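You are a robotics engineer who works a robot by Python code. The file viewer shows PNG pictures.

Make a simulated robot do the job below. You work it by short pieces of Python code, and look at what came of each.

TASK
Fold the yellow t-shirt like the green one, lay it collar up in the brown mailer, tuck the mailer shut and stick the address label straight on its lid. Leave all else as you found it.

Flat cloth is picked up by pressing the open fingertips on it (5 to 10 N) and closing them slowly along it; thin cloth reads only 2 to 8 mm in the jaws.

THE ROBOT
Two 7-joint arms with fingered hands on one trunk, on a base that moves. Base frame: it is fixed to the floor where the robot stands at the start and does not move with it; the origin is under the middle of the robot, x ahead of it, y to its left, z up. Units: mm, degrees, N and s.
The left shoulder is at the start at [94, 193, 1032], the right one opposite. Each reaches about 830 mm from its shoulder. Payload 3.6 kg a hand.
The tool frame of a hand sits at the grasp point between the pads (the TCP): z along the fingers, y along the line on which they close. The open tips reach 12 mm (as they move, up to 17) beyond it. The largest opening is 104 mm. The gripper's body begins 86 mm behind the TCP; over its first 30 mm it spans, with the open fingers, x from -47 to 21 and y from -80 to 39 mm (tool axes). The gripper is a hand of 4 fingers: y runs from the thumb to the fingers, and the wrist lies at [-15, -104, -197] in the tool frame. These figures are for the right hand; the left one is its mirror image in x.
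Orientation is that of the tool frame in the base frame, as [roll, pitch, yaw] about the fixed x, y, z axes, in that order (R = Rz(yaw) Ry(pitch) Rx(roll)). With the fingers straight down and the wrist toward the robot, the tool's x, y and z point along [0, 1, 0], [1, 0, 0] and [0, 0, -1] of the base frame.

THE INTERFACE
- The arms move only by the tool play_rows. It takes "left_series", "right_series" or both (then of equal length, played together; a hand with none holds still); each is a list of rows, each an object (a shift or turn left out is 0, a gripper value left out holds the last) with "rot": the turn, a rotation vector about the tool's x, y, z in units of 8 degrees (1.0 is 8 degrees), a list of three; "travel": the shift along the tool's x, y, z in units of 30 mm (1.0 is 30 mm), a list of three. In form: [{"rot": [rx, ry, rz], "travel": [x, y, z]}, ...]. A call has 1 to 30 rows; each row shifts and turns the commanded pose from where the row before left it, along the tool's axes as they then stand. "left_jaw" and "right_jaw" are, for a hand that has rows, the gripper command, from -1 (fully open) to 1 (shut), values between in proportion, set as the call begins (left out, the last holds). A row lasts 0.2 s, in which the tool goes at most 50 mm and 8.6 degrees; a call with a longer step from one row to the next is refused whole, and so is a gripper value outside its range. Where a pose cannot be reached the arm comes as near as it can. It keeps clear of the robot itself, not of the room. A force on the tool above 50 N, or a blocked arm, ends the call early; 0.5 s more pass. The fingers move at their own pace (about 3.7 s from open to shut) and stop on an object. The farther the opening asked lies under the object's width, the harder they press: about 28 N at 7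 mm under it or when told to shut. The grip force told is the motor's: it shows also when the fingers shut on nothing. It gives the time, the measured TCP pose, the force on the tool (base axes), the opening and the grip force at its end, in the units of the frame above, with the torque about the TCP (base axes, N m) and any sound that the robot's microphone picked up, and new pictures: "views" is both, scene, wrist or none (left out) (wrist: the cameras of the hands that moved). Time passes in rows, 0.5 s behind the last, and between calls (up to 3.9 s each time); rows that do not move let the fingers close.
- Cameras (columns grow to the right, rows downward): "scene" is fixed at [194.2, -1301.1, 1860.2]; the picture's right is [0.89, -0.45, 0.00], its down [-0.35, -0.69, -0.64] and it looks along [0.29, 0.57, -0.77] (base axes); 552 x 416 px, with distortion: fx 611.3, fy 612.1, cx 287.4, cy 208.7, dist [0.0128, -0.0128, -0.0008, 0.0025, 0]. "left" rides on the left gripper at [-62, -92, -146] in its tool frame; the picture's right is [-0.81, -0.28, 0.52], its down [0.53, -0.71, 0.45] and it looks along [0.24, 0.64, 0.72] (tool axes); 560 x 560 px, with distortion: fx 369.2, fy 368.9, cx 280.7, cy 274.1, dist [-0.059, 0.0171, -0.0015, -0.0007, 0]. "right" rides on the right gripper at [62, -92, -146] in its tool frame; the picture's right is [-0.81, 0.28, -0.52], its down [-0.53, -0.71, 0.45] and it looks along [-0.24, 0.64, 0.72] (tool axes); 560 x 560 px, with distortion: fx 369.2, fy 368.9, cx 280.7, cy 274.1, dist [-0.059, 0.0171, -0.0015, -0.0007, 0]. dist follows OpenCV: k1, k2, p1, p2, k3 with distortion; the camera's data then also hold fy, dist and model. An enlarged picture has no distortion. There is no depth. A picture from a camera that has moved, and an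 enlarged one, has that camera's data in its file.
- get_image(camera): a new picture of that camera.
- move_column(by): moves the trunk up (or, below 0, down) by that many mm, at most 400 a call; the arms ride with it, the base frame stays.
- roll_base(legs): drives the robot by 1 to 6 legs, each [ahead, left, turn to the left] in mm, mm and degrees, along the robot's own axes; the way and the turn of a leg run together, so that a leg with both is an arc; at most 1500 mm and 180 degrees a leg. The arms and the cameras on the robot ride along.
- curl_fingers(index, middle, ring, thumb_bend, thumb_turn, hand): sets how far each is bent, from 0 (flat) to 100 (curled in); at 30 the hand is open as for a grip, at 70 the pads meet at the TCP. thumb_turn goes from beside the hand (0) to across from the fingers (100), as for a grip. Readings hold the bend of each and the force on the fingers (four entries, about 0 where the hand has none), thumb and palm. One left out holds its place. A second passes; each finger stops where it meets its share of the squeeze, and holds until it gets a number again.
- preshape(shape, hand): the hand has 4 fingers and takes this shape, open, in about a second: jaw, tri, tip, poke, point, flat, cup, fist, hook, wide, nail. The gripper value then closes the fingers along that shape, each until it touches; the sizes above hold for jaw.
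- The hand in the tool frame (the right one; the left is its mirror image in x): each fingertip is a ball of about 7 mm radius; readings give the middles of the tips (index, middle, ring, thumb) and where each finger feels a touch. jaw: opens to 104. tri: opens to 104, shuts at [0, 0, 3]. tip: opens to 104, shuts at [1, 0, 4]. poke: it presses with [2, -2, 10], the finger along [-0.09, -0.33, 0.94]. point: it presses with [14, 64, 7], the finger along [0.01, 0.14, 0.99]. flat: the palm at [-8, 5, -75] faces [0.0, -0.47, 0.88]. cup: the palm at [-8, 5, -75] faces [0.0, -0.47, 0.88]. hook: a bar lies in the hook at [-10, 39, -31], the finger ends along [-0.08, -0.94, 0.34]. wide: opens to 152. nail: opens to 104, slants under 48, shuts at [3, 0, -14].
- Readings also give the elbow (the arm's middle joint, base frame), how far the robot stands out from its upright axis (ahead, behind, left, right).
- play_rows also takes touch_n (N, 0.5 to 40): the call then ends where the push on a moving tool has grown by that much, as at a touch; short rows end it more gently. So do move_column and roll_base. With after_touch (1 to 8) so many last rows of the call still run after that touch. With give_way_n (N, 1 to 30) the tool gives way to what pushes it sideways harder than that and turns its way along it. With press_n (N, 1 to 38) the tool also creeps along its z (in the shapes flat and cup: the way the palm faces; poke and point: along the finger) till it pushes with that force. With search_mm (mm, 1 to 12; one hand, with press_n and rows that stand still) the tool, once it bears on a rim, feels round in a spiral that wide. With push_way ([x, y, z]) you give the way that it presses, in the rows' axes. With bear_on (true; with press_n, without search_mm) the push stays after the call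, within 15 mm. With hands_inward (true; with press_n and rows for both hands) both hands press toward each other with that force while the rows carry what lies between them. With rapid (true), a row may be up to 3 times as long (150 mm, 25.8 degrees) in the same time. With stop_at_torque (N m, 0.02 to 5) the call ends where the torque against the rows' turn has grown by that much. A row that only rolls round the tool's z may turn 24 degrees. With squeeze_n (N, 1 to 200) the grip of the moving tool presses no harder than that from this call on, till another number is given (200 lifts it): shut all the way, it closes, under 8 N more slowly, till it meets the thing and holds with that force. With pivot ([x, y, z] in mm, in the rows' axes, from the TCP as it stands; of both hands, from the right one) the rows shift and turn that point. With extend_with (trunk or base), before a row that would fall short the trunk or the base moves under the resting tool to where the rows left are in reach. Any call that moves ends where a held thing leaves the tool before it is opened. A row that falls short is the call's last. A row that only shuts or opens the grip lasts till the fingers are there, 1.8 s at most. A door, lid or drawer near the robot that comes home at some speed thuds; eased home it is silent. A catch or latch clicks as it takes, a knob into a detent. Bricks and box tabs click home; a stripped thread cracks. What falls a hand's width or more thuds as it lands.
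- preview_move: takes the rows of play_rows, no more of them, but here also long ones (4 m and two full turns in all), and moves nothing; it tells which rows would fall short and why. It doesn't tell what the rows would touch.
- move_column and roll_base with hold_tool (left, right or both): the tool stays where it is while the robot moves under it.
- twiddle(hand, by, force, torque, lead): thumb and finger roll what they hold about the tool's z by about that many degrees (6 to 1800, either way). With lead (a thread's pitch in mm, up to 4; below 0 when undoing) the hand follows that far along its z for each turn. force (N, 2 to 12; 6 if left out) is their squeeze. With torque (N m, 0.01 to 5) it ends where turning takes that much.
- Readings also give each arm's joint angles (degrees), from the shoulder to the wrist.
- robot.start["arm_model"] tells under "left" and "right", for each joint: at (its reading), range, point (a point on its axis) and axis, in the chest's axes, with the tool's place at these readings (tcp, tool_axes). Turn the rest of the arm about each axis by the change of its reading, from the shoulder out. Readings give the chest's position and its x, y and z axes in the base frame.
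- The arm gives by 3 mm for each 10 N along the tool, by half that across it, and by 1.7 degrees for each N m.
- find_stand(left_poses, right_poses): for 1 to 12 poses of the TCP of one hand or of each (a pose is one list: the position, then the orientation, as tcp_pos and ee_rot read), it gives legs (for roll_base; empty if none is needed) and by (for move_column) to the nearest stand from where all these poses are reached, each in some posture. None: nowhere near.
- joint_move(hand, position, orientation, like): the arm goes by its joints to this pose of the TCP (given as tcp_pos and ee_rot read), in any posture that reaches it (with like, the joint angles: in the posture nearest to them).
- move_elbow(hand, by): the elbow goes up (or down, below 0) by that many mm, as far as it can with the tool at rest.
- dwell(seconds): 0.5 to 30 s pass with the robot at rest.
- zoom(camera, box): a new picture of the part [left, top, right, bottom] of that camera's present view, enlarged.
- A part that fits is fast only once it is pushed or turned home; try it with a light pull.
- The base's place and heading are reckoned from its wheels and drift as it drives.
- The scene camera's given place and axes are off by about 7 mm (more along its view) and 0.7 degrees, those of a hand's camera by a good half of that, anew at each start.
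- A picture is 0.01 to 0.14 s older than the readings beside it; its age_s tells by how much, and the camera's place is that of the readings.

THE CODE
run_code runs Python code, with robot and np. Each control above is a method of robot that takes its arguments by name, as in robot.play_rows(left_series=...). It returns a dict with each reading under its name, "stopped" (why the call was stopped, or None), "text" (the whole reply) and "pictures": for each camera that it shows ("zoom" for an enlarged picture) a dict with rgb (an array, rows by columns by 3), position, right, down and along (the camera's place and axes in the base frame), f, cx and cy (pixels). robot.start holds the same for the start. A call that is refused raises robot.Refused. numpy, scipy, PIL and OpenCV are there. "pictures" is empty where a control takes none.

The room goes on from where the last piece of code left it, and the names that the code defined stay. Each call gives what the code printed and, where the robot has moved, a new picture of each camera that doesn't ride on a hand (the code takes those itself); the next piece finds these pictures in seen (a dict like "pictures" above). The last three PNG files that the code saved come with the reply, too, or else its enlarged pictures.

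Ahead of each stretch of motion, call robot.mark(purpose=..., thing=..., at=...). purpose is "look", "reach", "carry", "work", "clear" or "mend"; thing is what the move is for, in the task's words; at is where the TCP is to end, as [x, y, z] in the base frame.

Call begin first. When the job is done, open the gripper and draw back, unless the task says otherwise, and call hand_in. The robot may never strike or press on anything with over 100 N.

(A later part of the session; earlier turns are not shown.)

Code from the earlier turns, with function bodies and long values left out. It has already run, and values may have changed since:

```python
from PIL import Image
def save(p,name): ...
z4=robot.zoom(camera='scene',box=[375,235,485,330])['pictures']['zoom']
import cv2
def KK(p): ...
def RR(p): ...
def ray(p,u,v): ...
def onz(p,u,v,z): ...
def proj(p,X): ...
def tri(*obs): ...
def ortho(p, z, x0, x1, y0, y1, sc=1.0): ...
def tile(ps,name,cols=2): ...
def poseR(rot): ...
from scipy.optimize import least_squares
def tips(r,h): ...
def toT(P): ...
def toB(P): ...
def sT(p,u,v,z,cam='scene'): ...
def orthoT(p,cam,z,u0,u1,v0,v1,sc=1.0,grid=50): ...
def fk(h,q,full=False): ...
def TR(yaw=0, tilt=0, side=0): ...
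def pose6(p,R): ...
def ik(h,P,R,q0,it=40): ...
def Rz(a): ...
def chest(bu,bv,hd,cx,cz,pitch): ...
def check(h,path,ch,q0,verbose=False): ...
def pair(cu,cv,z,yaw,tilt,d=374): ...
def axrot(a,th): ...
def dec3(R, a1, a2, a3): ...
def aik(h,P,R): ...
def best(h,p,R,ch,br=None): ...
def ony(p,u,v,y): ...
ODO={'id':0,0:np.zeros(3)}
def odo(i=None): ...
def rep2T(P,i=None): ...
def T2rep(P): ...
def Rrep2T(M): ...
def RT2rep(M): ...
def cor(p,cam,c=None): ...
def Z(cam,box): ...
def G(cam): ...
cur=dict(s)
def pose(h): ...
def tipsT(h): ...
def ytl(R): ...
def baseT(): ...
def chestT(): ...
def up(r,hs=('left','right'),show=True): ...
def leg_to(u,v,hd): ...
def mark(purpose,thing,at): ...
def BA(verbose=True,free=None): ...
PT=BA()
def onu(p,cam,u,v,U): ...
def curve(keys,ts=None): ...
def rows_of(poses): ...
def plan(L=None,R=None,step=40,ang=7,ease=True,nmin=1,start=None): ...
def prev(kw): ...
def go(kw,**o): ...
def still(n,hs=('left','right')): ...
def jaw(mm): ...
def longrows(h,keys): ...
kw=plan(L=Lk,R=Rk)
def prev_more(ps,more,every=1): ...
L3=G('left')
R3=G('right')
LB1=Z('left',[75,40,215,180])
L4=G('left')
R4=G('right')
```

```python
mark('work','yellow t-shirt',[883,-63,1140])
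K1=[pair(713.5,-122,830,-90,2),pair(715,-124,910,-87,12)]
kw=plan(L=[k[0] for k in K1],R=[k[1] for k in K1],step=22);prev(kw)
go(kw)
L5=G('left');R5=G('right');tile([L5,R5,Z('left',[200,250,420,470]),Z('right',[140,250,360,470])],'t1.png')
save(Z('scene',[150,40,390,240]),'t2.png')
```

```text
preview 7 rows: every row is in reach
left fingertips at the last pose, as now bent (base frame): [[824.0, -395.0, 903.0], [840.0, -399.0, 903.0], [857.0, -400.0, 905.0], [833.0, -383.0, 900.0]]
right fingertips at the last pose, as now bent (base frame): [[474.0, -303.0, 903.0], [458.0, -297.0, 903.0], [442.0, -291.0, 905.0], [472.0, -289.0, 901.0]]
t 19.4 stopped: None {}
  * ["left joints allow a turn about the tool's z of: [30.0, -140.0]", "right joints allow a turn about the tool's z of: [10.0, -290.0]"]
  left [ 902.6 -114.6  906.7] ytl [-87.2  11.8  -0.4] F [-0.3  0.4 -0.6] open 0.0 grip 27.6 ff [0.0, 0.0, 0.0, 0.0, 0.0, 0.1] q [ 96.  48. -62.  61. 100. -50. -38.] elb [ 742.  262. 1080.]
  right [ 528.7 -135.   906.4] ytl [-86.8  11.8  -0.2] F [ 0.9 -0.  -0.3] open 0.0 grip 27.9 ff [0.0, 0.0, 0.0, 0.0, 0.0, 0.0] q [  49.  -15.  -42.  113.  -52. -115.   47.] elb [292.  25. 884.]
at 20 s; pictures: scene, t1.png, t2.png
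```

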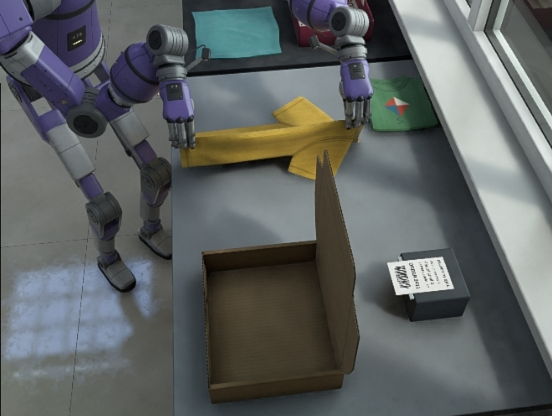

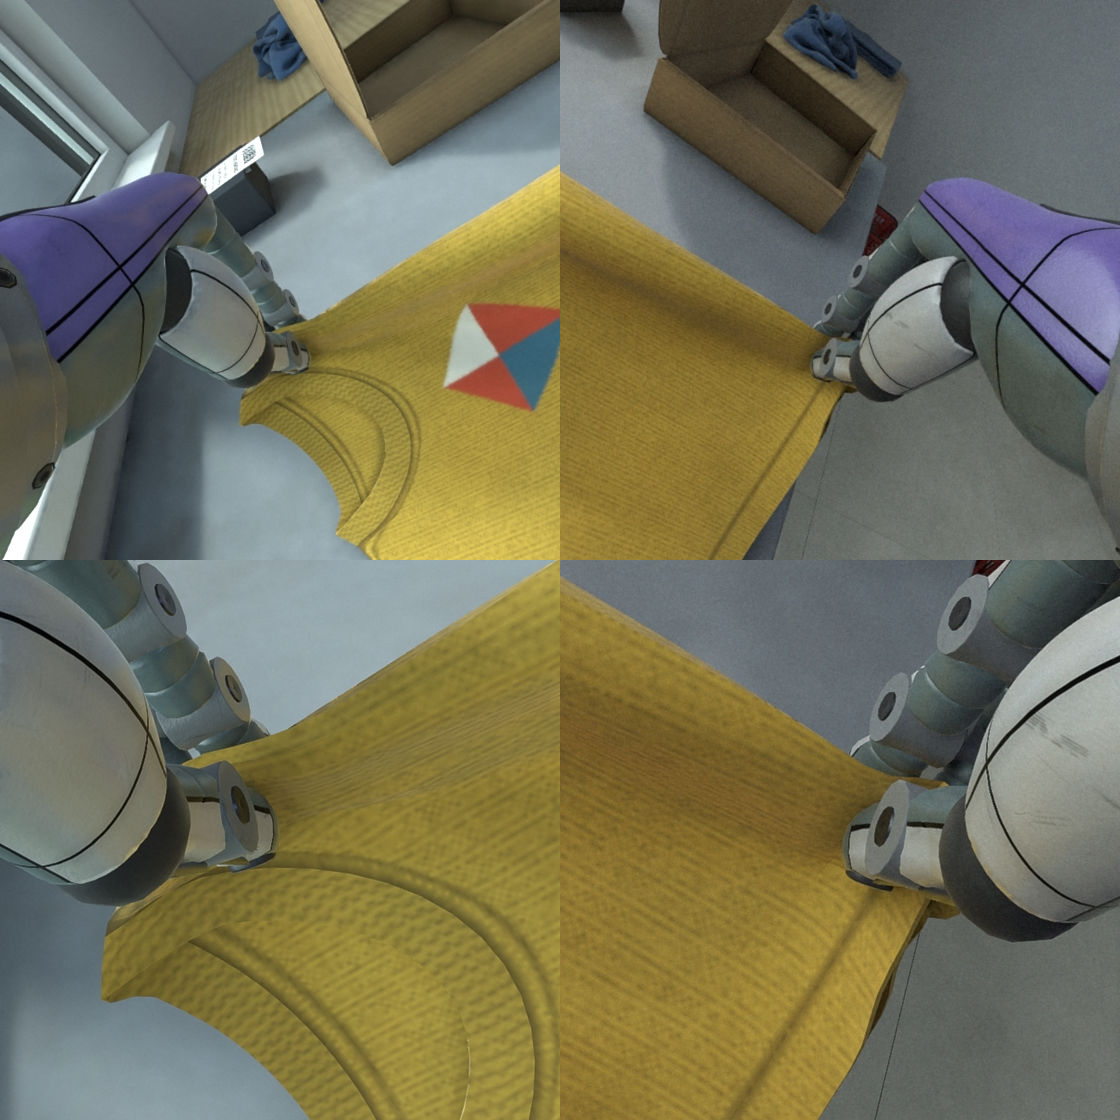

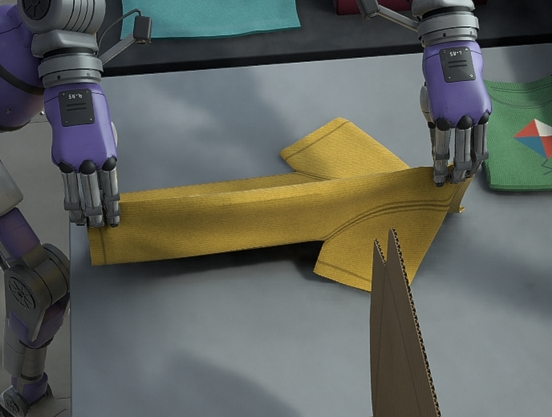

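```python
def trunk(hh): return (79-23/130*hh,1043.5+121.8/130*hh,36.3-7.2/130*hh)
for hh in (130,170,210,250):
 for bu in (30,60,90,120):
  ch=chest(bu,0,0,*trunk(hh))
  K2=[pair(835,5,1125,0,50),pair(720,5,1070,0,48),pair(590,5,950,0,45),pair(500,5,845,0,50),pair(470,5,798,0,55)]
  print(hh,bu,'lay',[int(best('left',*k[0],ch,-1)[0]) for k in K2],'op2',[int(best('left',p,R,ch,-1)[0]) for p,R in (([772,110,793],TR()),([630,110,940],TR(0,20)),([480,110,810],TR(0,45)))],
   'op3',[int(best('left',p,R,ch,-1)[0]) for p,R in (([600,200,795],TR(-60)),([600,0,1000],TR(-60)),([600,-190,815],TR(-50,-10)))],[int(best('right',p,R,ch,-1)[0]) for p,R in (([490,200,795],TR(80)),([490,0,1000],TR(80,20)),([490,-190,815],TR(80,30)))],
   'op4',[int(best('right',p,R,ch,-1)[0]) for p,R in (([465,-150,790],TR(0,60)),([465,-150,790],TR(0,80)))])
```

```text
130 30 lay [58, 36, 14, 16, 26] op2 [31, 29, 19] op3 [63, 52, 10] [25, 29, 46] op4 [31, 38]
130 60 lay [59, 28, 8, 13, 23] op2 [41, 22, 16] op3 [55, 46, 15] [26, 22, 46] op4 [29, 37]
130 90 lay [50, 21, 2, 10, 21] op2 [47, 15, 13] op3 [47, 38, 18] [28, 15, 41] op4 [27, 37]
130 120 lay [42, 15, -99, 7, 20] op2 [52, 9, 11] op3 [39, 31, 20] [28, 8, 36] op4 [26, 36]
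170 30 lay [58, 39, 19, 24, 35] op2 [-99, 32, 27] op3 [66, 53, 5] [23, 31, 45] op4 [41, 33]
170 60 lay [61, 31, 14, 21, 32] op2 [36, 26, 24] op3 [61, 47, 12] [25, 24, 46] op4 [39, 33]
170 90 lay [52, 24, 8, 18, 30] op2 [43, 19, 22] op3 [53, 39, 16] [27, 17, 47] op4 [37, 32]
170 120 lay [44, 17, 3, 16, 29] op2 [48, 13, 20] op3 [45, 32, 18] [28, 11, 43] op4 [35, 31]
210 30 lay [57, 43, 25, 33, 45] op2 [-99, 37, 36] op3 [62, 52, -99] [20, 34, 44] op4 [44, 27]
210 60 lay [62, 35, 20, 30, 42] op2 [13, 30, 33] op3 [68, 49, 7] [23, 27, 46] op4 [45, 27]
210 90 lay [55, 28, 15, 27, 40] op2 [38, 24, 31] op3 [60, 41, 13] [25, 20, 47] op4 [44, 27]
210 120 lay [46, 21, 10, 24, 39] op2 [44, 18, 29] op3 [52, 34, 16] [26, 14, 48] op4 [44, 27]
250 30 lay [54, 47, 33, 43, 39] op2 [-99, 43, 46] op3 [51, 50, -99] [16, 38, 43] op4 [37, 18]
250 60 lay [60, 40, 27, 39, 39] op2 [-99, 36, 43] op3 [63, 53, -99] [20, 31, 45] op4 [38, 20]
250 90 lay [59, 33, 22, 36, 39] op2 [23, 29, 40] op3 [69, 44, 8] [23, 24, 46] op4 [39, 20]
250 120 lay [50, 26, 18, 34, 40] op2 [39, 23, 38] op3 [61, 37, 13] [25, 18, 47] op4 [38, 21]
at 20 s; pictures: none, as the robot has not moved
```

```python
K1=[pair(700,-160,1020,-74,28),pair(670,-215,1135,-56,45)]
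kw=plan(L=[k[0] for k in K1],R=[k[1] for k in K1],step=25,ang=5);r=prev(kw)
if 'every row' in r['text']:
    mark('work','yellow t-shirt',K1[-1][0][0])
    go(kw)
    L6=G('left');R6=G('right');tile([L6,R6],'t1.png')
    save(Z('scene',[120,0,390,280]),'t2.png')
```

```text
preview 12 rows: every row is in reach
left fingertips at the last pose, as now bent (base frame): [[753.0, -372.0, 1134.0], [769.0, -367.0, 1134.0], [784.0, -358.0, 1134.0], [756.0, -360.0, 1124.0]]
right fingertips at the last pose, as now bent (base frame): [[407.0, -471.0, 1134.0], [390.0, -474.0, 1134.0], [373.0, -477.0, 1134.0], [398.0, -464.0, 1127.0]]
t 22.6 stopped: None {}
  * ["left joints allow a turn about the tool's z of: [30.0, -120.0]", "right joints allow a turn about the tool's z of: [90.0, -250.0]"]
  left [ 824.4 -110.7 1134.6] ytl [-55.7  45.2  -0.3] F [ 0.1  0.9 -0.4] open 0.0 grip 27.4 ff [0.0, 0.0, 0.0, 0.0, 0.0, 0.1] q [ 92.  64. -49. 119.  25. -53.  58.] elb [ 744.  346. 1101.]
  right [ 514.1 -318.9 1135.9] ytl [-56.3  45.2   0.1] F [ 0.9 -0.5 -0.9] open 0.0 grip 27.9 ff [0.0, 0.0, 0.1, 0.0, 0.1, 0.0] q [ 73.  14. -23. 127.  -8. -89.  28.] elb [ 231. -167.  955.]
at 23 s; pictures: scene, t1.png, t2.png
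```

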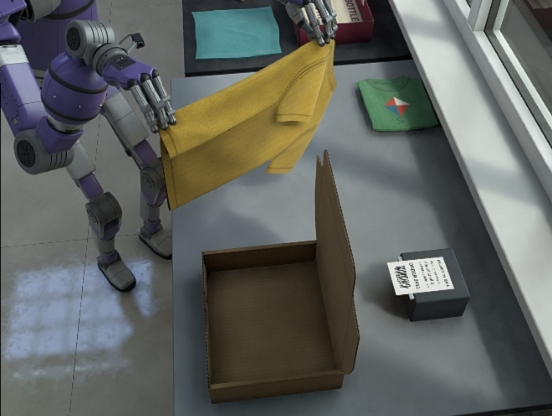

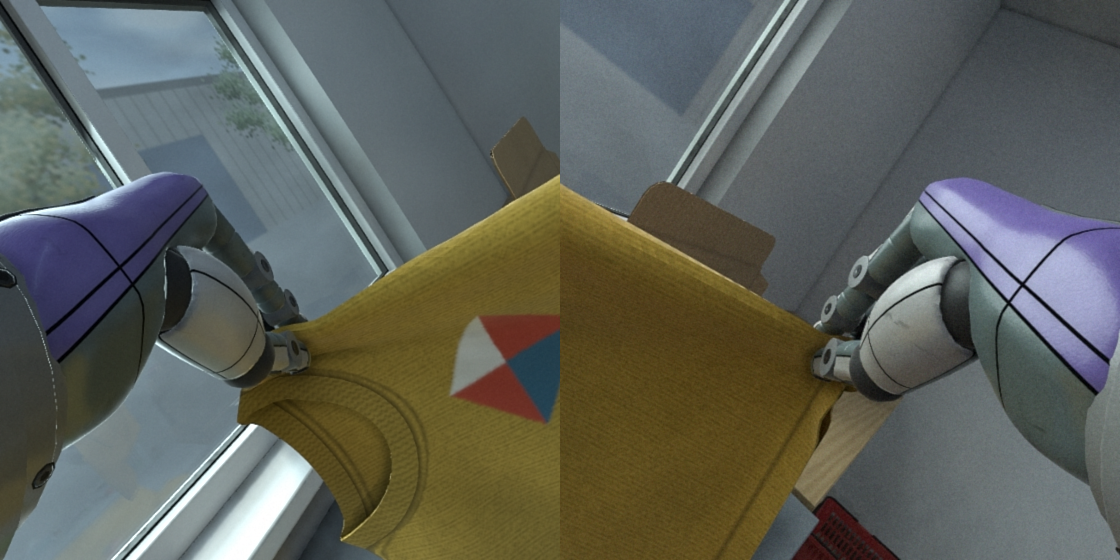

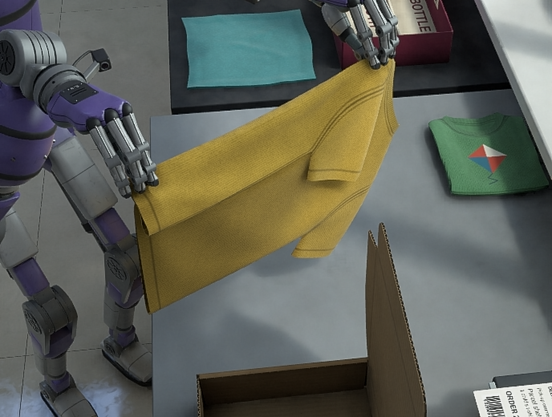

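```python
leg=leg_to(40,-10,0);print(leg)
mark('carry','yellow t-shirt',[660,190,1135])
up(robot.roll_base(legs=[leg]));print(baseT(),cur['chest position'])
ODO[2]=ODO[1].copy();ODO['id']=2
L7=G('left');R7=G('right');tile([L7,R7],'t1.png')
S7=Z('scene',[100,0,360,220]);save(S7,'t2.png')
```

```text
[-85.15828930161814, -317.58751693865685, 51.42663614590942]
t 27.2 stopped: None {}
  left [ 665.3  211.3 1134.6] ytl [-5.1 45.   0.4] F [-0.7  0.5 -0.5] open 0.0 grip 27.9 ff [0.1, 0.0, 0.0, 0.0, 0.0, 0.1] q [ 92.  63. -49. 119.  25. -54.  57.] elb [ 262.  437. 1102.]
  right [ 629.4 -160.6 1135.4] ytl [-5.2 45.2  0.1] F [ 0.7  0.5 -0.8] open 0.0 grip 28.1 ff [0.0, 0.0, 0.1, 0.0, 0.1, 0.0] q [ 73.  14. -23. 127.  -7. -88.  28.] elb [ 333. -286.  955.]
(array([ 33. , -22.6]), np.float64(-0.726636145909417)) [83.1, -57.2, 1165.9]
at 28 s; pictures: scene, t1.png, t2.png
```

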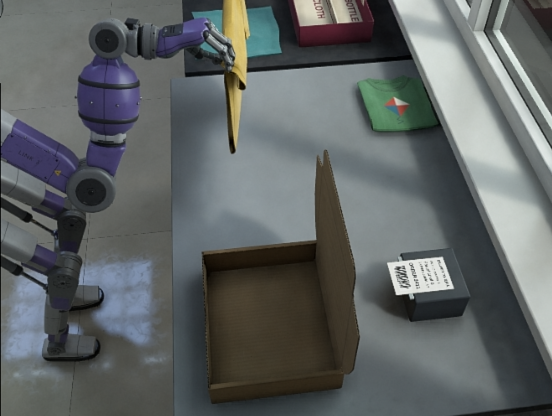

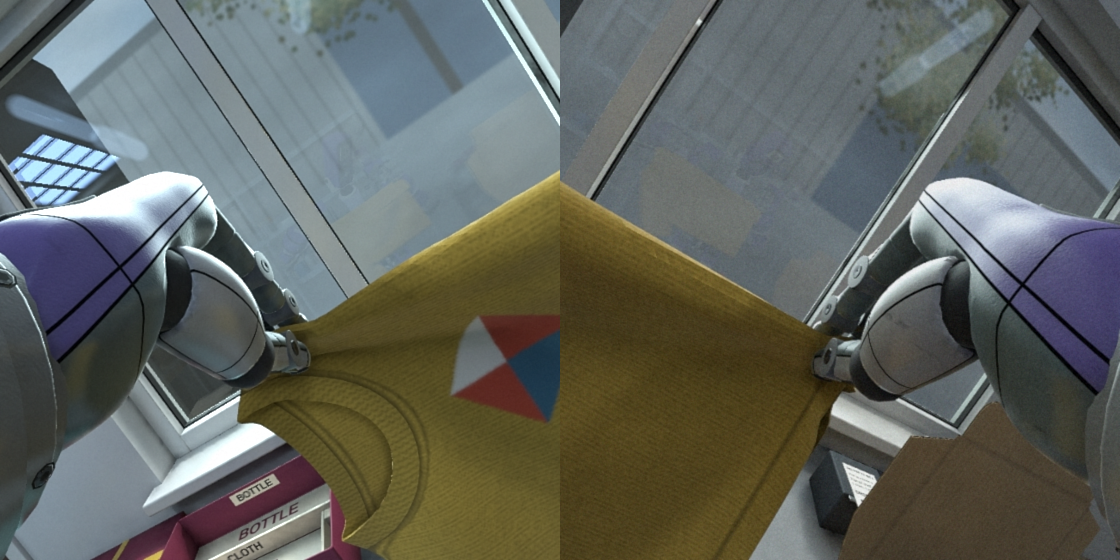

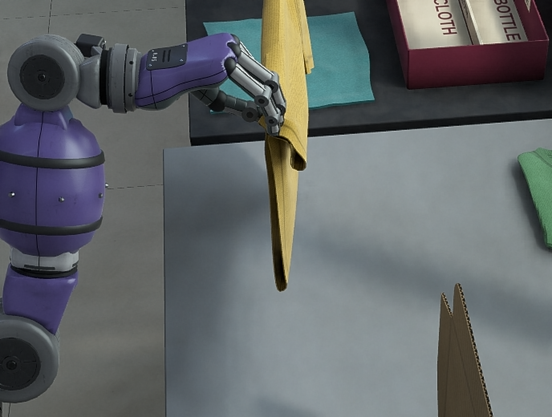

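```python
M1=Z('right',[240,390,460,560]);M2=Z('scene',[85,5,265,100])
def draw(p,cam,PTs,r=5,col=(255,0,0),im=None):
    im=np.ascontiguousarray(p['rgb']).astype(np.uint8).copy() if im is None else im
    for u,v in proj(cor(p,cam),toB(PTs)): cv2.circle(im,(int(round(u)),int(round(v))),r,col,1)
    return im
def jointsT(h):
    c,C=chestT();return fk(h,cur[h+'_joint angles'],True)[2]@C.T+c
# label corners by triangulation
labp={'nearL':[(z4,88,122),(LB1,411,139)],'nearR':[(z4,127,264),(LB1,388,53)],'farL':[(z4,331,96),(LB1,133,384)],'farR':[(z4,381,235),(LB1,141,279)]}
LAB={}
for n,(a,b) in labp.items():
    X,e=tri((cor(a[0],'scene'),a[1],a[2]),(cor(b[0],'left'),b[1],b[2]));LAB[n]=toT(X);print(n,LAB[n],e)
im1=draw(M1,'right',[toT(PT['flapL']),[781,-406,1078]]+list(LAB.values()))
im2=draw(M2,'scene',np.vstack([tipsT('right'),jointsT('right')[5:]]))
tile([im1,im2],'t1.png')
```

```text
nearL [ 910.8 -474.   852.7] [0.2 0.2]
nearR [ 910.5 -550.3  852.7] [0.5 0.5]
farL [1024.4 -474.7  853.7] [0.1 0.1]
farR [1024.3 -550.5  853.6] [0.1 0.1]
at 28 s; pictures: t1.png
```

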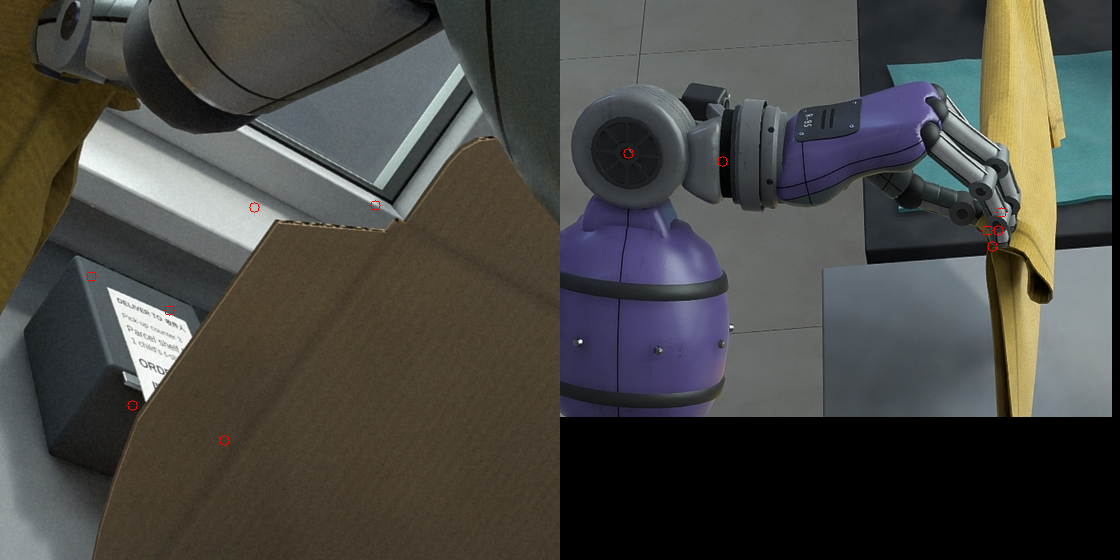

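```python
def fit_odo(obs,tipobs=(),sig=(15,15,2.0)):
    i=ODO['id'];x0=ODO[i].copy()
    def f(x):
        ODO[i]=x;r=list((x-x0)/sig)
        for cam,p,u,v,P in obs:
            q=cor(p,cam);P=toB(P);r+=list((proj(q,P)[0]-[u,v])*np.linalg.norm(P-q['position'])/q['f'])
        for p,u,v,h,k in tipobs:
            q=cor(p,'scene');P=toB(tipsT(h)[k]);r+=list((proj(q,P)[0]-[u,v])*np.linalg.norm(P-q['position'])/q['f']/2)
        return np.array(r)
    o=least_squares(f,x0);f(o.x);print('odo',np.round(o.x,2).tolist(),'res',o.fun[3:],baseT())
fit_odo([('right',M1,277,221,toT(PT['flapL'])),('right',M1,398,219,[781,-406,1078]),('right',M1,108,288,LAB['farL']),('right',M1,186,322,LAB['farR'])],[(M2,1004-560,241,'right',2)])
print(pose('left')[0],pose('right')[0],ytl(pose('left')[1]))
K2=[pair(780,10,1140,-1,45),pair(840,5,1122,0,45)]
K3=[pair(730,5,1068,0,45),pair(600,5,950,0,45),pair(510,5,850,0,50),pair(472,5,802,0,55)]
kw=plan(L=[k[0] for k in K2],R=[k[1] for k in K2],step=22,ang=5);r=prev(kw)
prev_more(plan.last,{'left':[k[0] for k in K3],'right':[k[1] for k in K3]})
```

```text
odo [-5.35, 9.27, -1.18] res [-0.5  1.2 -0.4  1.2 -0.6  0.  -0.5  0.4 -2.6 -1.3] (array([ 33.8, -21.2]), np.float64(-0.03160615766759989))
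[ 663.2  220.4 1134.6] [ 631.8 -151.9 1135.4] [-4.4 45.   0.4]
preview 10 rows: every row is in reach
left fingertips at the last pose, as now bent (base frame): [[867.0, -101.0, 1121.0], [871.0, -85.0, 1121.0], [872.0, -68.0, 1121.0], [858.0, -92.0, 1113.0]]
right fingertips at the last pose, as now bent (base frame): [[752.0, -443.0, 1122.0], [744.0, -459.0, 1121.0], [737.0, -474.0, 1122.0], [741.0, -447.0, 1114.0]]
preview 14 rows: every row is in reach
left fingertips at the last pose, as now bent (base frame): [[518.0, 16.0, 802.0], [522.0, 32.0, 802.0], [523.0, 49.0, 801.0], [511.0, 25.0, 792.0]]
right fingertips at the last pose, as now bent (base frame): [[403.0, -327.0, 802.0], [396.0, -342.0, 801.0], [388.0, -357.0, 801.0], [393.0, -331.0, 793.0]]
at 28 s; pictures: scene
```

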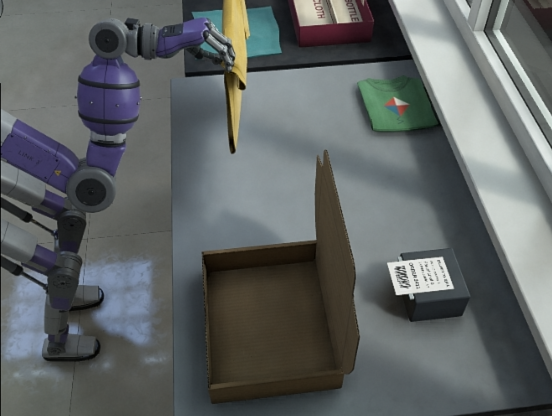

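```python
mark('work','yellow t-shirt',[472,192,802])
go(kw)
K3a=[pair(790,5,1100,0,45),pair(720,5,1055,0,45),pair(640,5,985,0,45)]
go(plan(L=[k[0] for k in K3a],R=[k[1] for k in K3a],step=18,ang=5))
L8=G('left');R8=G('right');tile([L8,R8],'t1.png')
S8=Z('scene',[140,0,400,220]);save(S8,'t2.png')
```

```text
t 30.2 stopped: None {}
  * ["left joints allow a turn about the tool's z of: [20.0, -90.0]", "right joints allow a turn about the tool's z of: [80.0, -70.0]"]
  left [ 840.1  191.7 1122. ] ytl [-0.3 45.3  0.3] F [-0.5  0.2 -0.7] open 0.0 grip 27.7 ff [0.0, 0.0, 0.0, 0.0, 0.1, 0.0] q [104.  33. -54.  71.  18. -41.  46.] elb [ 375.  321. 1098.]
  right [ 840.3 -182.7 1121.6] ytl [-0.  44.9 -0. ] F [ 0.4  0.6 -0.4] open 0.0 grip 28.3 ff [0.0, 0.1, 0.1, 0.1, 0.1, 0.0] q [ 91.  11. -20.  71.   4. -49.  20.] elb [ 391. -264. 1034.]
t 33.6 stopped: None {}
  * ["left joints allow a turn about the tool's z of: [50.0, -140.0]", "right joints allow a turn about the tool's z of: [60.0, -290.0]"]
  left [639.  191.8 986.2] ytl [ 0.1 44.8 -0.3] F [-0.4  0.4 -0.6] open 0.0 grip 28.1 ff [0.0, 0.0, 0.1, 0.1, 0.1, 0.1] q [ 68.  58. -50. 123.  -8. -56.  75.] elb [ 236.  424. 1023.]
  right [ 640.  -181.4  985.4] ytl [-0.1 45.1 -0. ] F [ 0.9  0.5 -0.7] open 0.0 grip 27.9 ff [0.0, 0.1, 0.0, 0.0, 0.0, 0.0] q [ 47.  20. -17. 123.  -9. -58.  30.] elb [ 222. -314.  882.]
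at 34 s; pictures: scene, t1.png, t2.png
```

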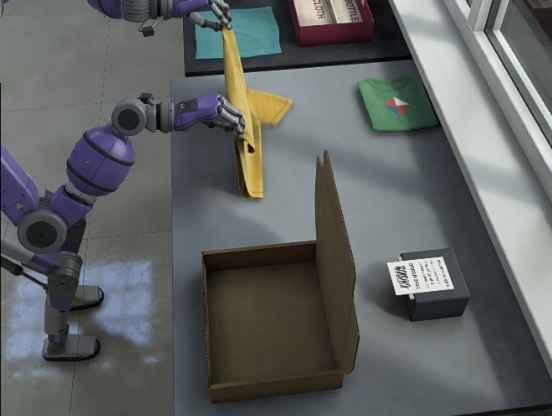

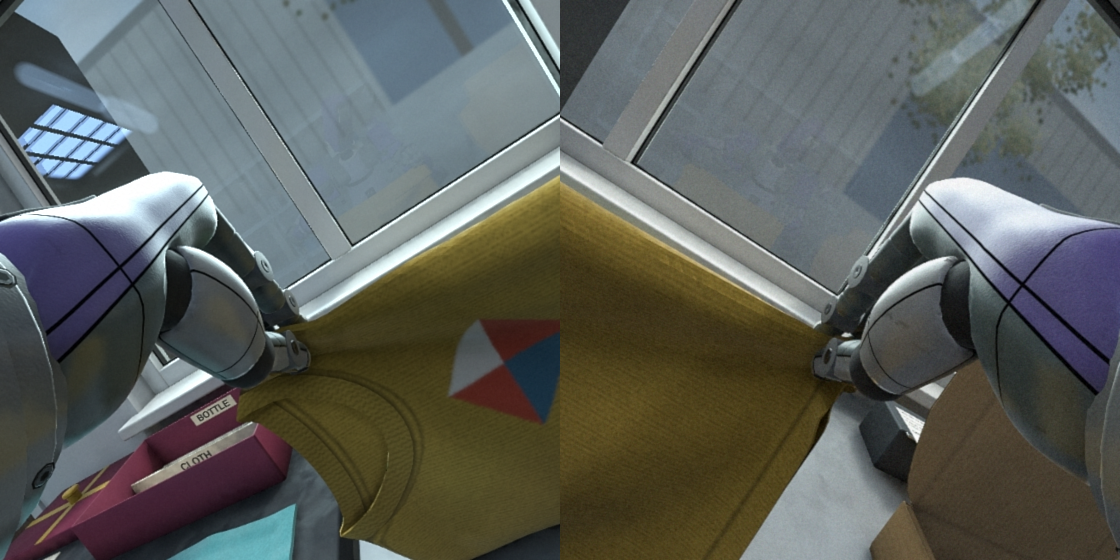

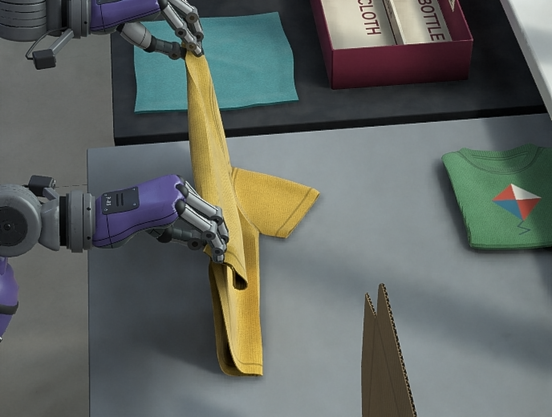

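```python
K3b=[pair(570,5,925,0,45),pair(505,5,850,0,50),pair(470,5,803,0,55)]
kw=plan(L=[k[0] for k in K3b],R=[k[1] for k in K3b],step=18,ang=5);r=prev(kw)
go(kw)
L8=G('left');R8=G('right');tile([L8,R8],'t1.png')
S8=Z('scene',[140,50,340,230]);save(S8,'t2.png')
Image.fromarray(orthoT(S8,'scene',785,400,860,-280,300,1.6)).save('o1.png')
```

```text
preview 14 rows: every row is in reach
left fingertips at the last pose, as now bent (base frame): [[516.0, 15.0, 803.0], [520.0, 31.0, 803.0], [521.0, 49.0, 802.0], [509.0, 24.0, 793.0]]
right fingertips at the last pose, as now bent (base frame): [[401.0, -326.0, 803.0], [394.0, -342.0, 802.0], [386.0, -357.0, 802.0], [391.0, -331.0, 793.0]]
t 38.1 stopped: None {}
  * ["left joints allow a turn about the tool's z of: [80.0, -200.0]", "right joints allow a turn about the tool's z of: [30.0, -270.0]"]
  left [469.6 190.8 803. ] ytl [-0.1 54.5  0.3] F [-0.1  0.8 -0.1] open 0.0 grip 28.0 ff [0.1, 0.0, 0.1, 0.1, 0.0, 0.1] q [ 29.  58. -61. 119. -77. -66. 116.] elb [119. 424. 971.]
  right [ 470.  -182.7  802.1] ytl [-0. 55.  0.] F [1.3 0.  0.2] open 0.0 grip 27.5 ff [0.0, 0.0, 0.0, 0.0, 0.0, 0.0] q [ -0.  19. -17. 119. -98. -24. 106.] elb [ -14. -307.  882.]
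at 38 s; pictures: scene, t1.png, t2.png, o1.png
```

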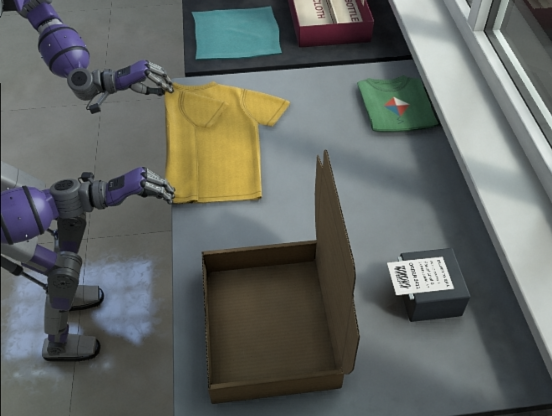

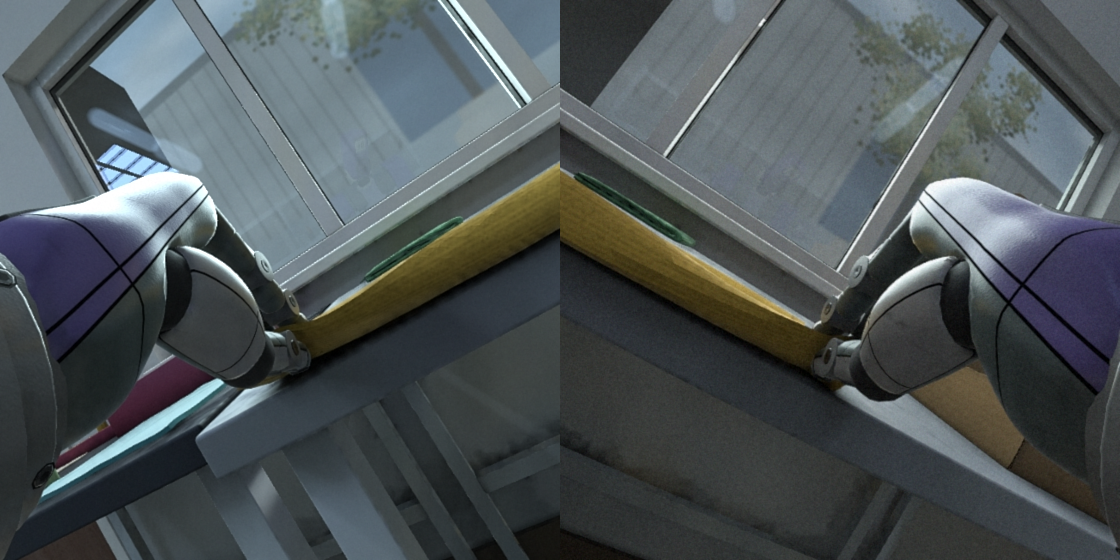

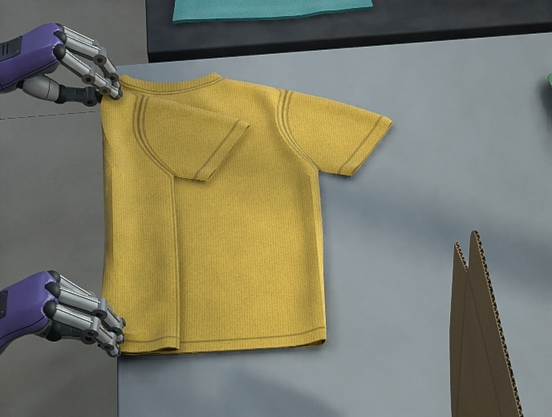

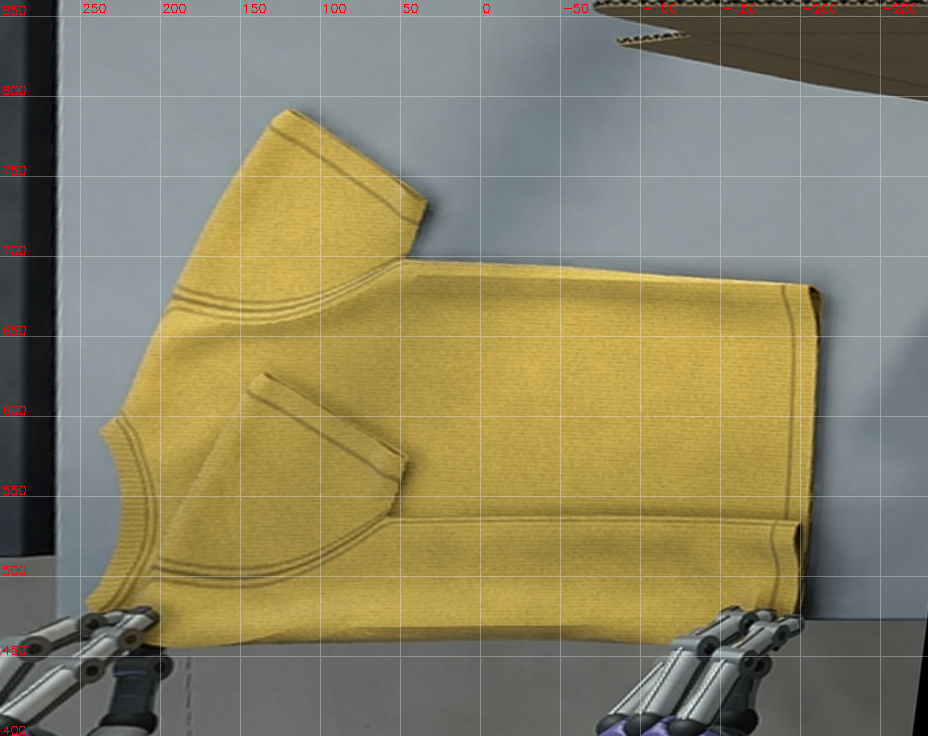

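```python
mark('clear','yellow t-shirt',[425,192,815])
go(still(4),left_jaw=jaw(38),right_jaw=jaw(38))
go(plan(L=[([435,191,806],TR(0,54)),([420,185,860],TR(0,42)),([480,160,935],TR(0,18))],R=[([435,-183,806],TR(0,54)),([420,-183,860],TR(0,42)),([480,-183,935],TR(0,18))],step=25,ang=7))
L9=G('left');R9=G('right');tile([L9,R9],'t1.png')
S9=Z('scene',[150,60,310,220]);S9b=Z('scene',[165,160,275,220]);tile([S9,S9b],'t2.png')
Image.fromarray(orthoT(S9,'scene',785,400,860,-280,300,1.6)).save('o1.png')
```

```text
t 39.9 stopped: None {}
  * ['left_mean force: [-0.1, 1.18, -0.2]', 'right_mean force: [0.99, -0.56, -0.37]', "left joints allow a turn about the tool's z of: [80.0, -200.0]", "right joints allow a turn about the tool's z of: [30.0, -270.0]"]
  left [469.6 190.7 803.5] ytl [ 0.1 55.   0.2] F [-0.5  1.1 -0.1] open 38.6 grip 0.0 ff [0.1, 0.0, 0.0, 0.1, 0.0, 0.1] q [ 29.  58. -61. 119. -77. -66. 117.] elb [118. 423. 970.]
  right [ 470.2 -182.8  802.1] ytl [ 0.  55.  -0.2] F [ 1.2 -0.3 -0.6] open 38.3 grip 0.1 ff [0.0, 0.0, 0.1, 0.0, 0.0, 0.1] q [ -0.  19. -17. 119. -98. -24. 106.] elb [ -14. -307.  882.]
t 41.5 stopped: None {}
  * ['right hand out of reach, approached as far as the arm can: row 5 (row 5: joint 4 at its end (1 is at the shoulder); short by 3.0 mm and 1.0 degrees)', "left joints allow a turn about the tool's z of: [70.0, 0.0]", "right joints allow a turn about the tool's z of: [20.0, -10.0]"]
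  left [421.2 185.5 861.3] ytl [-0.1 41.4 -0.1] F [-0.1  1.3 -0.2] open 38.3 grip 0.1 ff [0.1, 0.0, 0.0, 0.0, 0.0, 0.0] q [ 26.  71. -58. 144. -54. -70. 100.] elb [ 114.  458. 1030.]
  right [ 420.5 -183.5  860.3] ytl [ 0.5 42.  -0.3] F [ 0.6  0.  -0.4] open 38.3 grip 0.0 ff [0.0, 0.0, 0.0, 0.1, 0.0, 0.0] q [ -6.  30. -19. 144. -48. -40.  59.] elb [ -29. -360.  914.]
at 42 s; pictures: scene, t1.png, t2.png, o1.png
```

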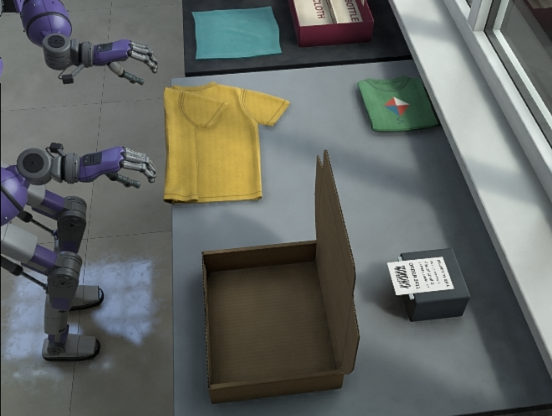

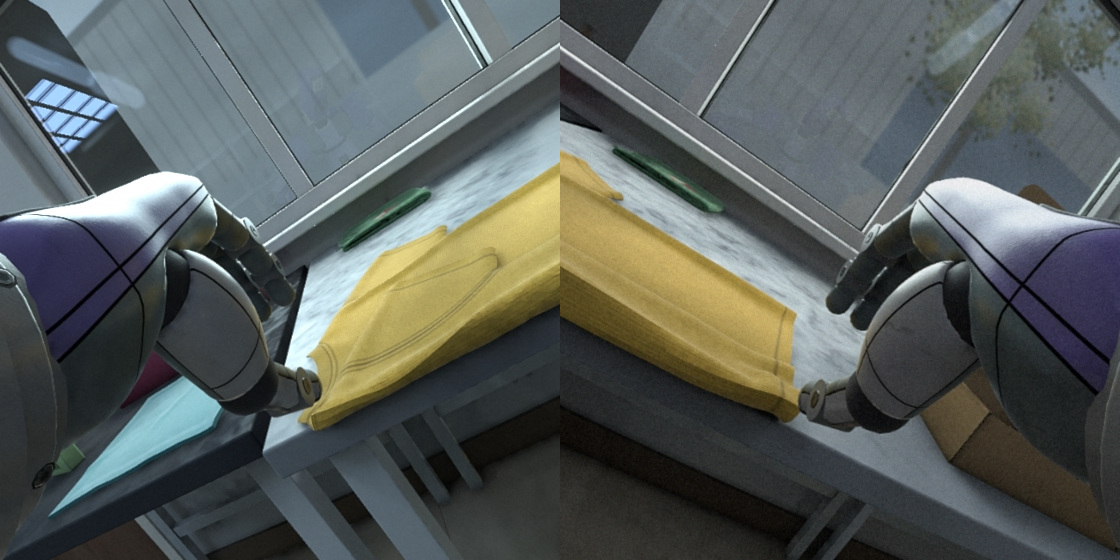

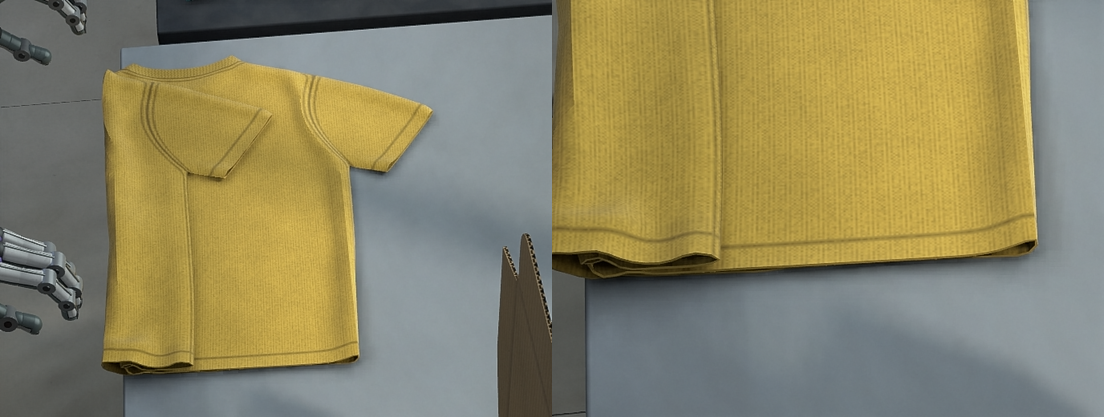

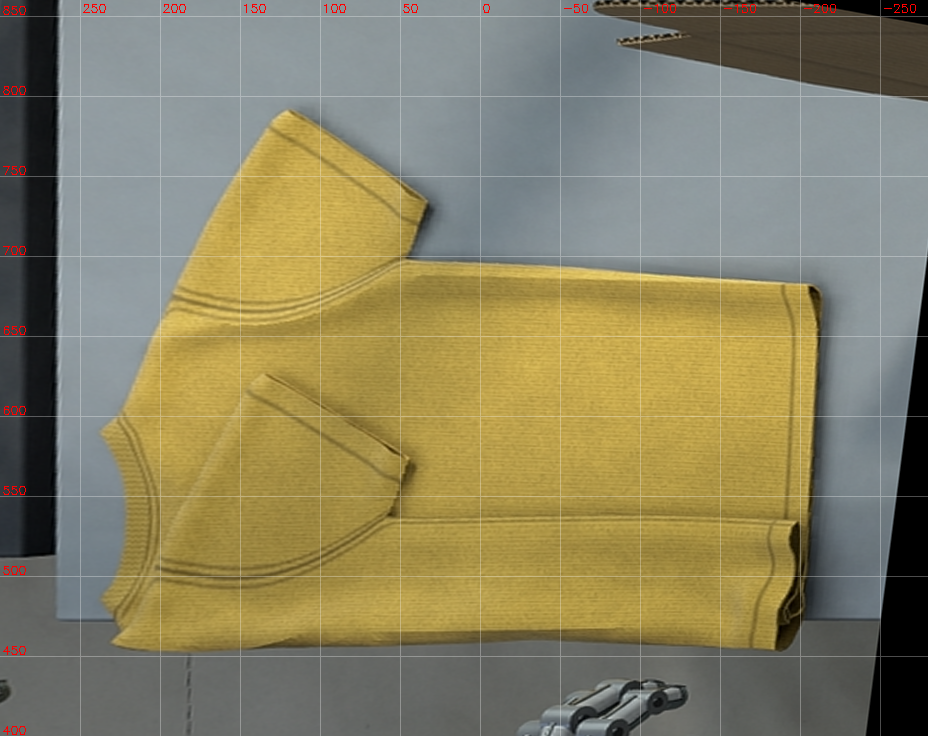

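```python
def safe(kw,**o):
    n=len(list(kw.values())[0])
    if n<=30:
        r=robot.preview_move(**kw)
        if 'every row' not in r['text']: print('NOT RUN',r['text'][:600]);raise SystemExit
    return go(kw,**o)
mark('reach','yellow t-shirt',[752,112,793])
safe(plan(L=[([560,160,875],TR(0,25)),([720,118,850],TR(0,4)),([752,112,822],TR(0,0))],R=[([520,-183,870],TR(0,27)),([650,-183,848],TR(0,4)),([676,-183,822],TR(0,0))],step=35),left_jaw=jaw(38),right_jaw=jaw(30))
L10=G('left');R10=G('right');tile([L10,R10],'t1.png')
def omark(im,pts,u1,v1,sc,r=7,col=(255,0,0)):
    for P in pts: cv2.circle(im,(int((v1-P[1])*sc),int((u1-P[0])*sc)),int(r*sc),col,1)
    return im
tile([omark(orthoT(L10,'left',784,600,860,-40,220,2),tipsT('left'),860,220,2),omark(orthoT(R10,'right',786,540,800,-280,-20,2),tipsT('right'),800,-20,2)],'t2.png')
```

```text
NOT RUN left hand would fall short: row 1 (row 1: joint 4 at its end (1 is at the shoulder); short by 15.0 mm and 2.0 degrees; another posture of the arm reaches the last pose; with extend_with the robot looks for a place from which the rows are in reach)
left fingertips at the last pose, as now bent (base frame): [[777.0, -154.0, 818.0], [782.0, -138.0, 817.0], [787.0, -122.0, 821.0], [728.0, -132.0, 819.0]]
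right fingertips at the last pose, as now bent (base frame): [[615.0, -399.0, 818.0], [610.0, -416.0, 818.0], [605.0, -431.0, 821.0], [563.0, -388.0, 819.0]]
Traceback (most recent call last):
  File "code35", line 9, in <module>
    safe(plan(L=[([560,160,875],TR(0,25)),([720,118,850],TR(0,4)),([752,112,822],TR(0,0))],R=[([520,-183,870],TR(0,27)),([650,-183,848],TR(0,4)),([676,-183,822],TR(0,0))],step=35),left_jaw=jaw(38),right_jaw=jaw(30))
    ~~~~^^^^^^^^^^^^^^^^^^^^^^^^^^^^^^^^^^^^^^^^^^^^^^^^^^^^^^^^^^^^^^^^^^^^^^^^^^^^^^^^^^^^^^^^^^^^^^^^^^^^^^^^^^^^^^^^^^^^^^^^^^^^^^^^^^^^^^^^^^^^^^^^^^^^^^^^^^^^^^^^^^^^^^^^^^^^^^^^^^^^^^^^^^^^^^^^^^^^^^^^^^^^^^^
  File "code35", line 6, in safe
    if 'every row' not in r['text']: print('NOT RUN',r['text'][:600]);raise SystemExit
                                                                      ^^^^^^^^^^^^^^^^
SystemExit
at 42 s; pictures: scene
```

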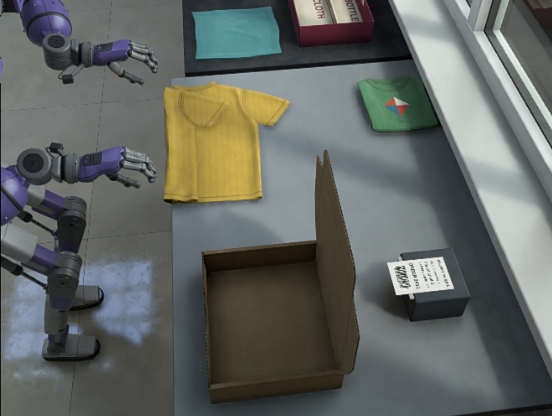

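```python
def omark(im,pts,u1,v1,sc,r=7,col=(255,0,0)):
    for P in pts: cv2.circle(im,(int((v1-P[1])*sc),int((u1-P[0])*sc)),int(r*sc),col,1)
    return im
safe(plan(L=[([490,175,861],TR(0,41)),([720,118,850],TR(0,5)),([752,112,822],TR(0,0))],R=[([480,-183,860],TR(0,41)),([650,-183,848],TR(0,5)),([676,-183,822],TR(0,0))],step=35),left_jaw=jaw(38),right_jaw=jaw(30))
L10=G('left');R10=G('right');tile([L10,R10],'t1.png')
tile([omark(orthoT(L10,'left',784,600,860,-40,220,2),tipsT('left'),860,220,2),omark(orthoT(R10,'right',786,540,800,-280,-20,2),tipsT('right'),800,-20,2)],'t2.png')
```

```text
t 44.2 stopped: None {}
  * ["left joints allow a turn about the tool's z of: [40.0, -50.0]", "right joints allow a turn about the tool's z of: [90.0, -80.0]"]
  left [750.8 111.6 821.8] ytl [ 0.1 -0.4 -0.3] F [-0.1 -0.3  0. ] open 38.3 grip 0.1 ff [0.1, 0.0, 0.0, 0.0, 0.1, 0.0] q [ 91.  18. -58.  54.  37. -60.  34.] elb [ 383.  244. 1028.]
  right [ 676.2 -182.6  821.7] ytl [ 0.1 -0.2  0.2] F [0.4 0.3 0.1] open 29.3 grip 0.1 ff [0.0, 0.1, 0.0, 0.0, 0.0, 0.0] q [ 69.  20. -30.  84.  20. -77.  26.] elb [ 316. -309.  943.]
at 44 s; pictures: scene, t1.png, t2.png
```

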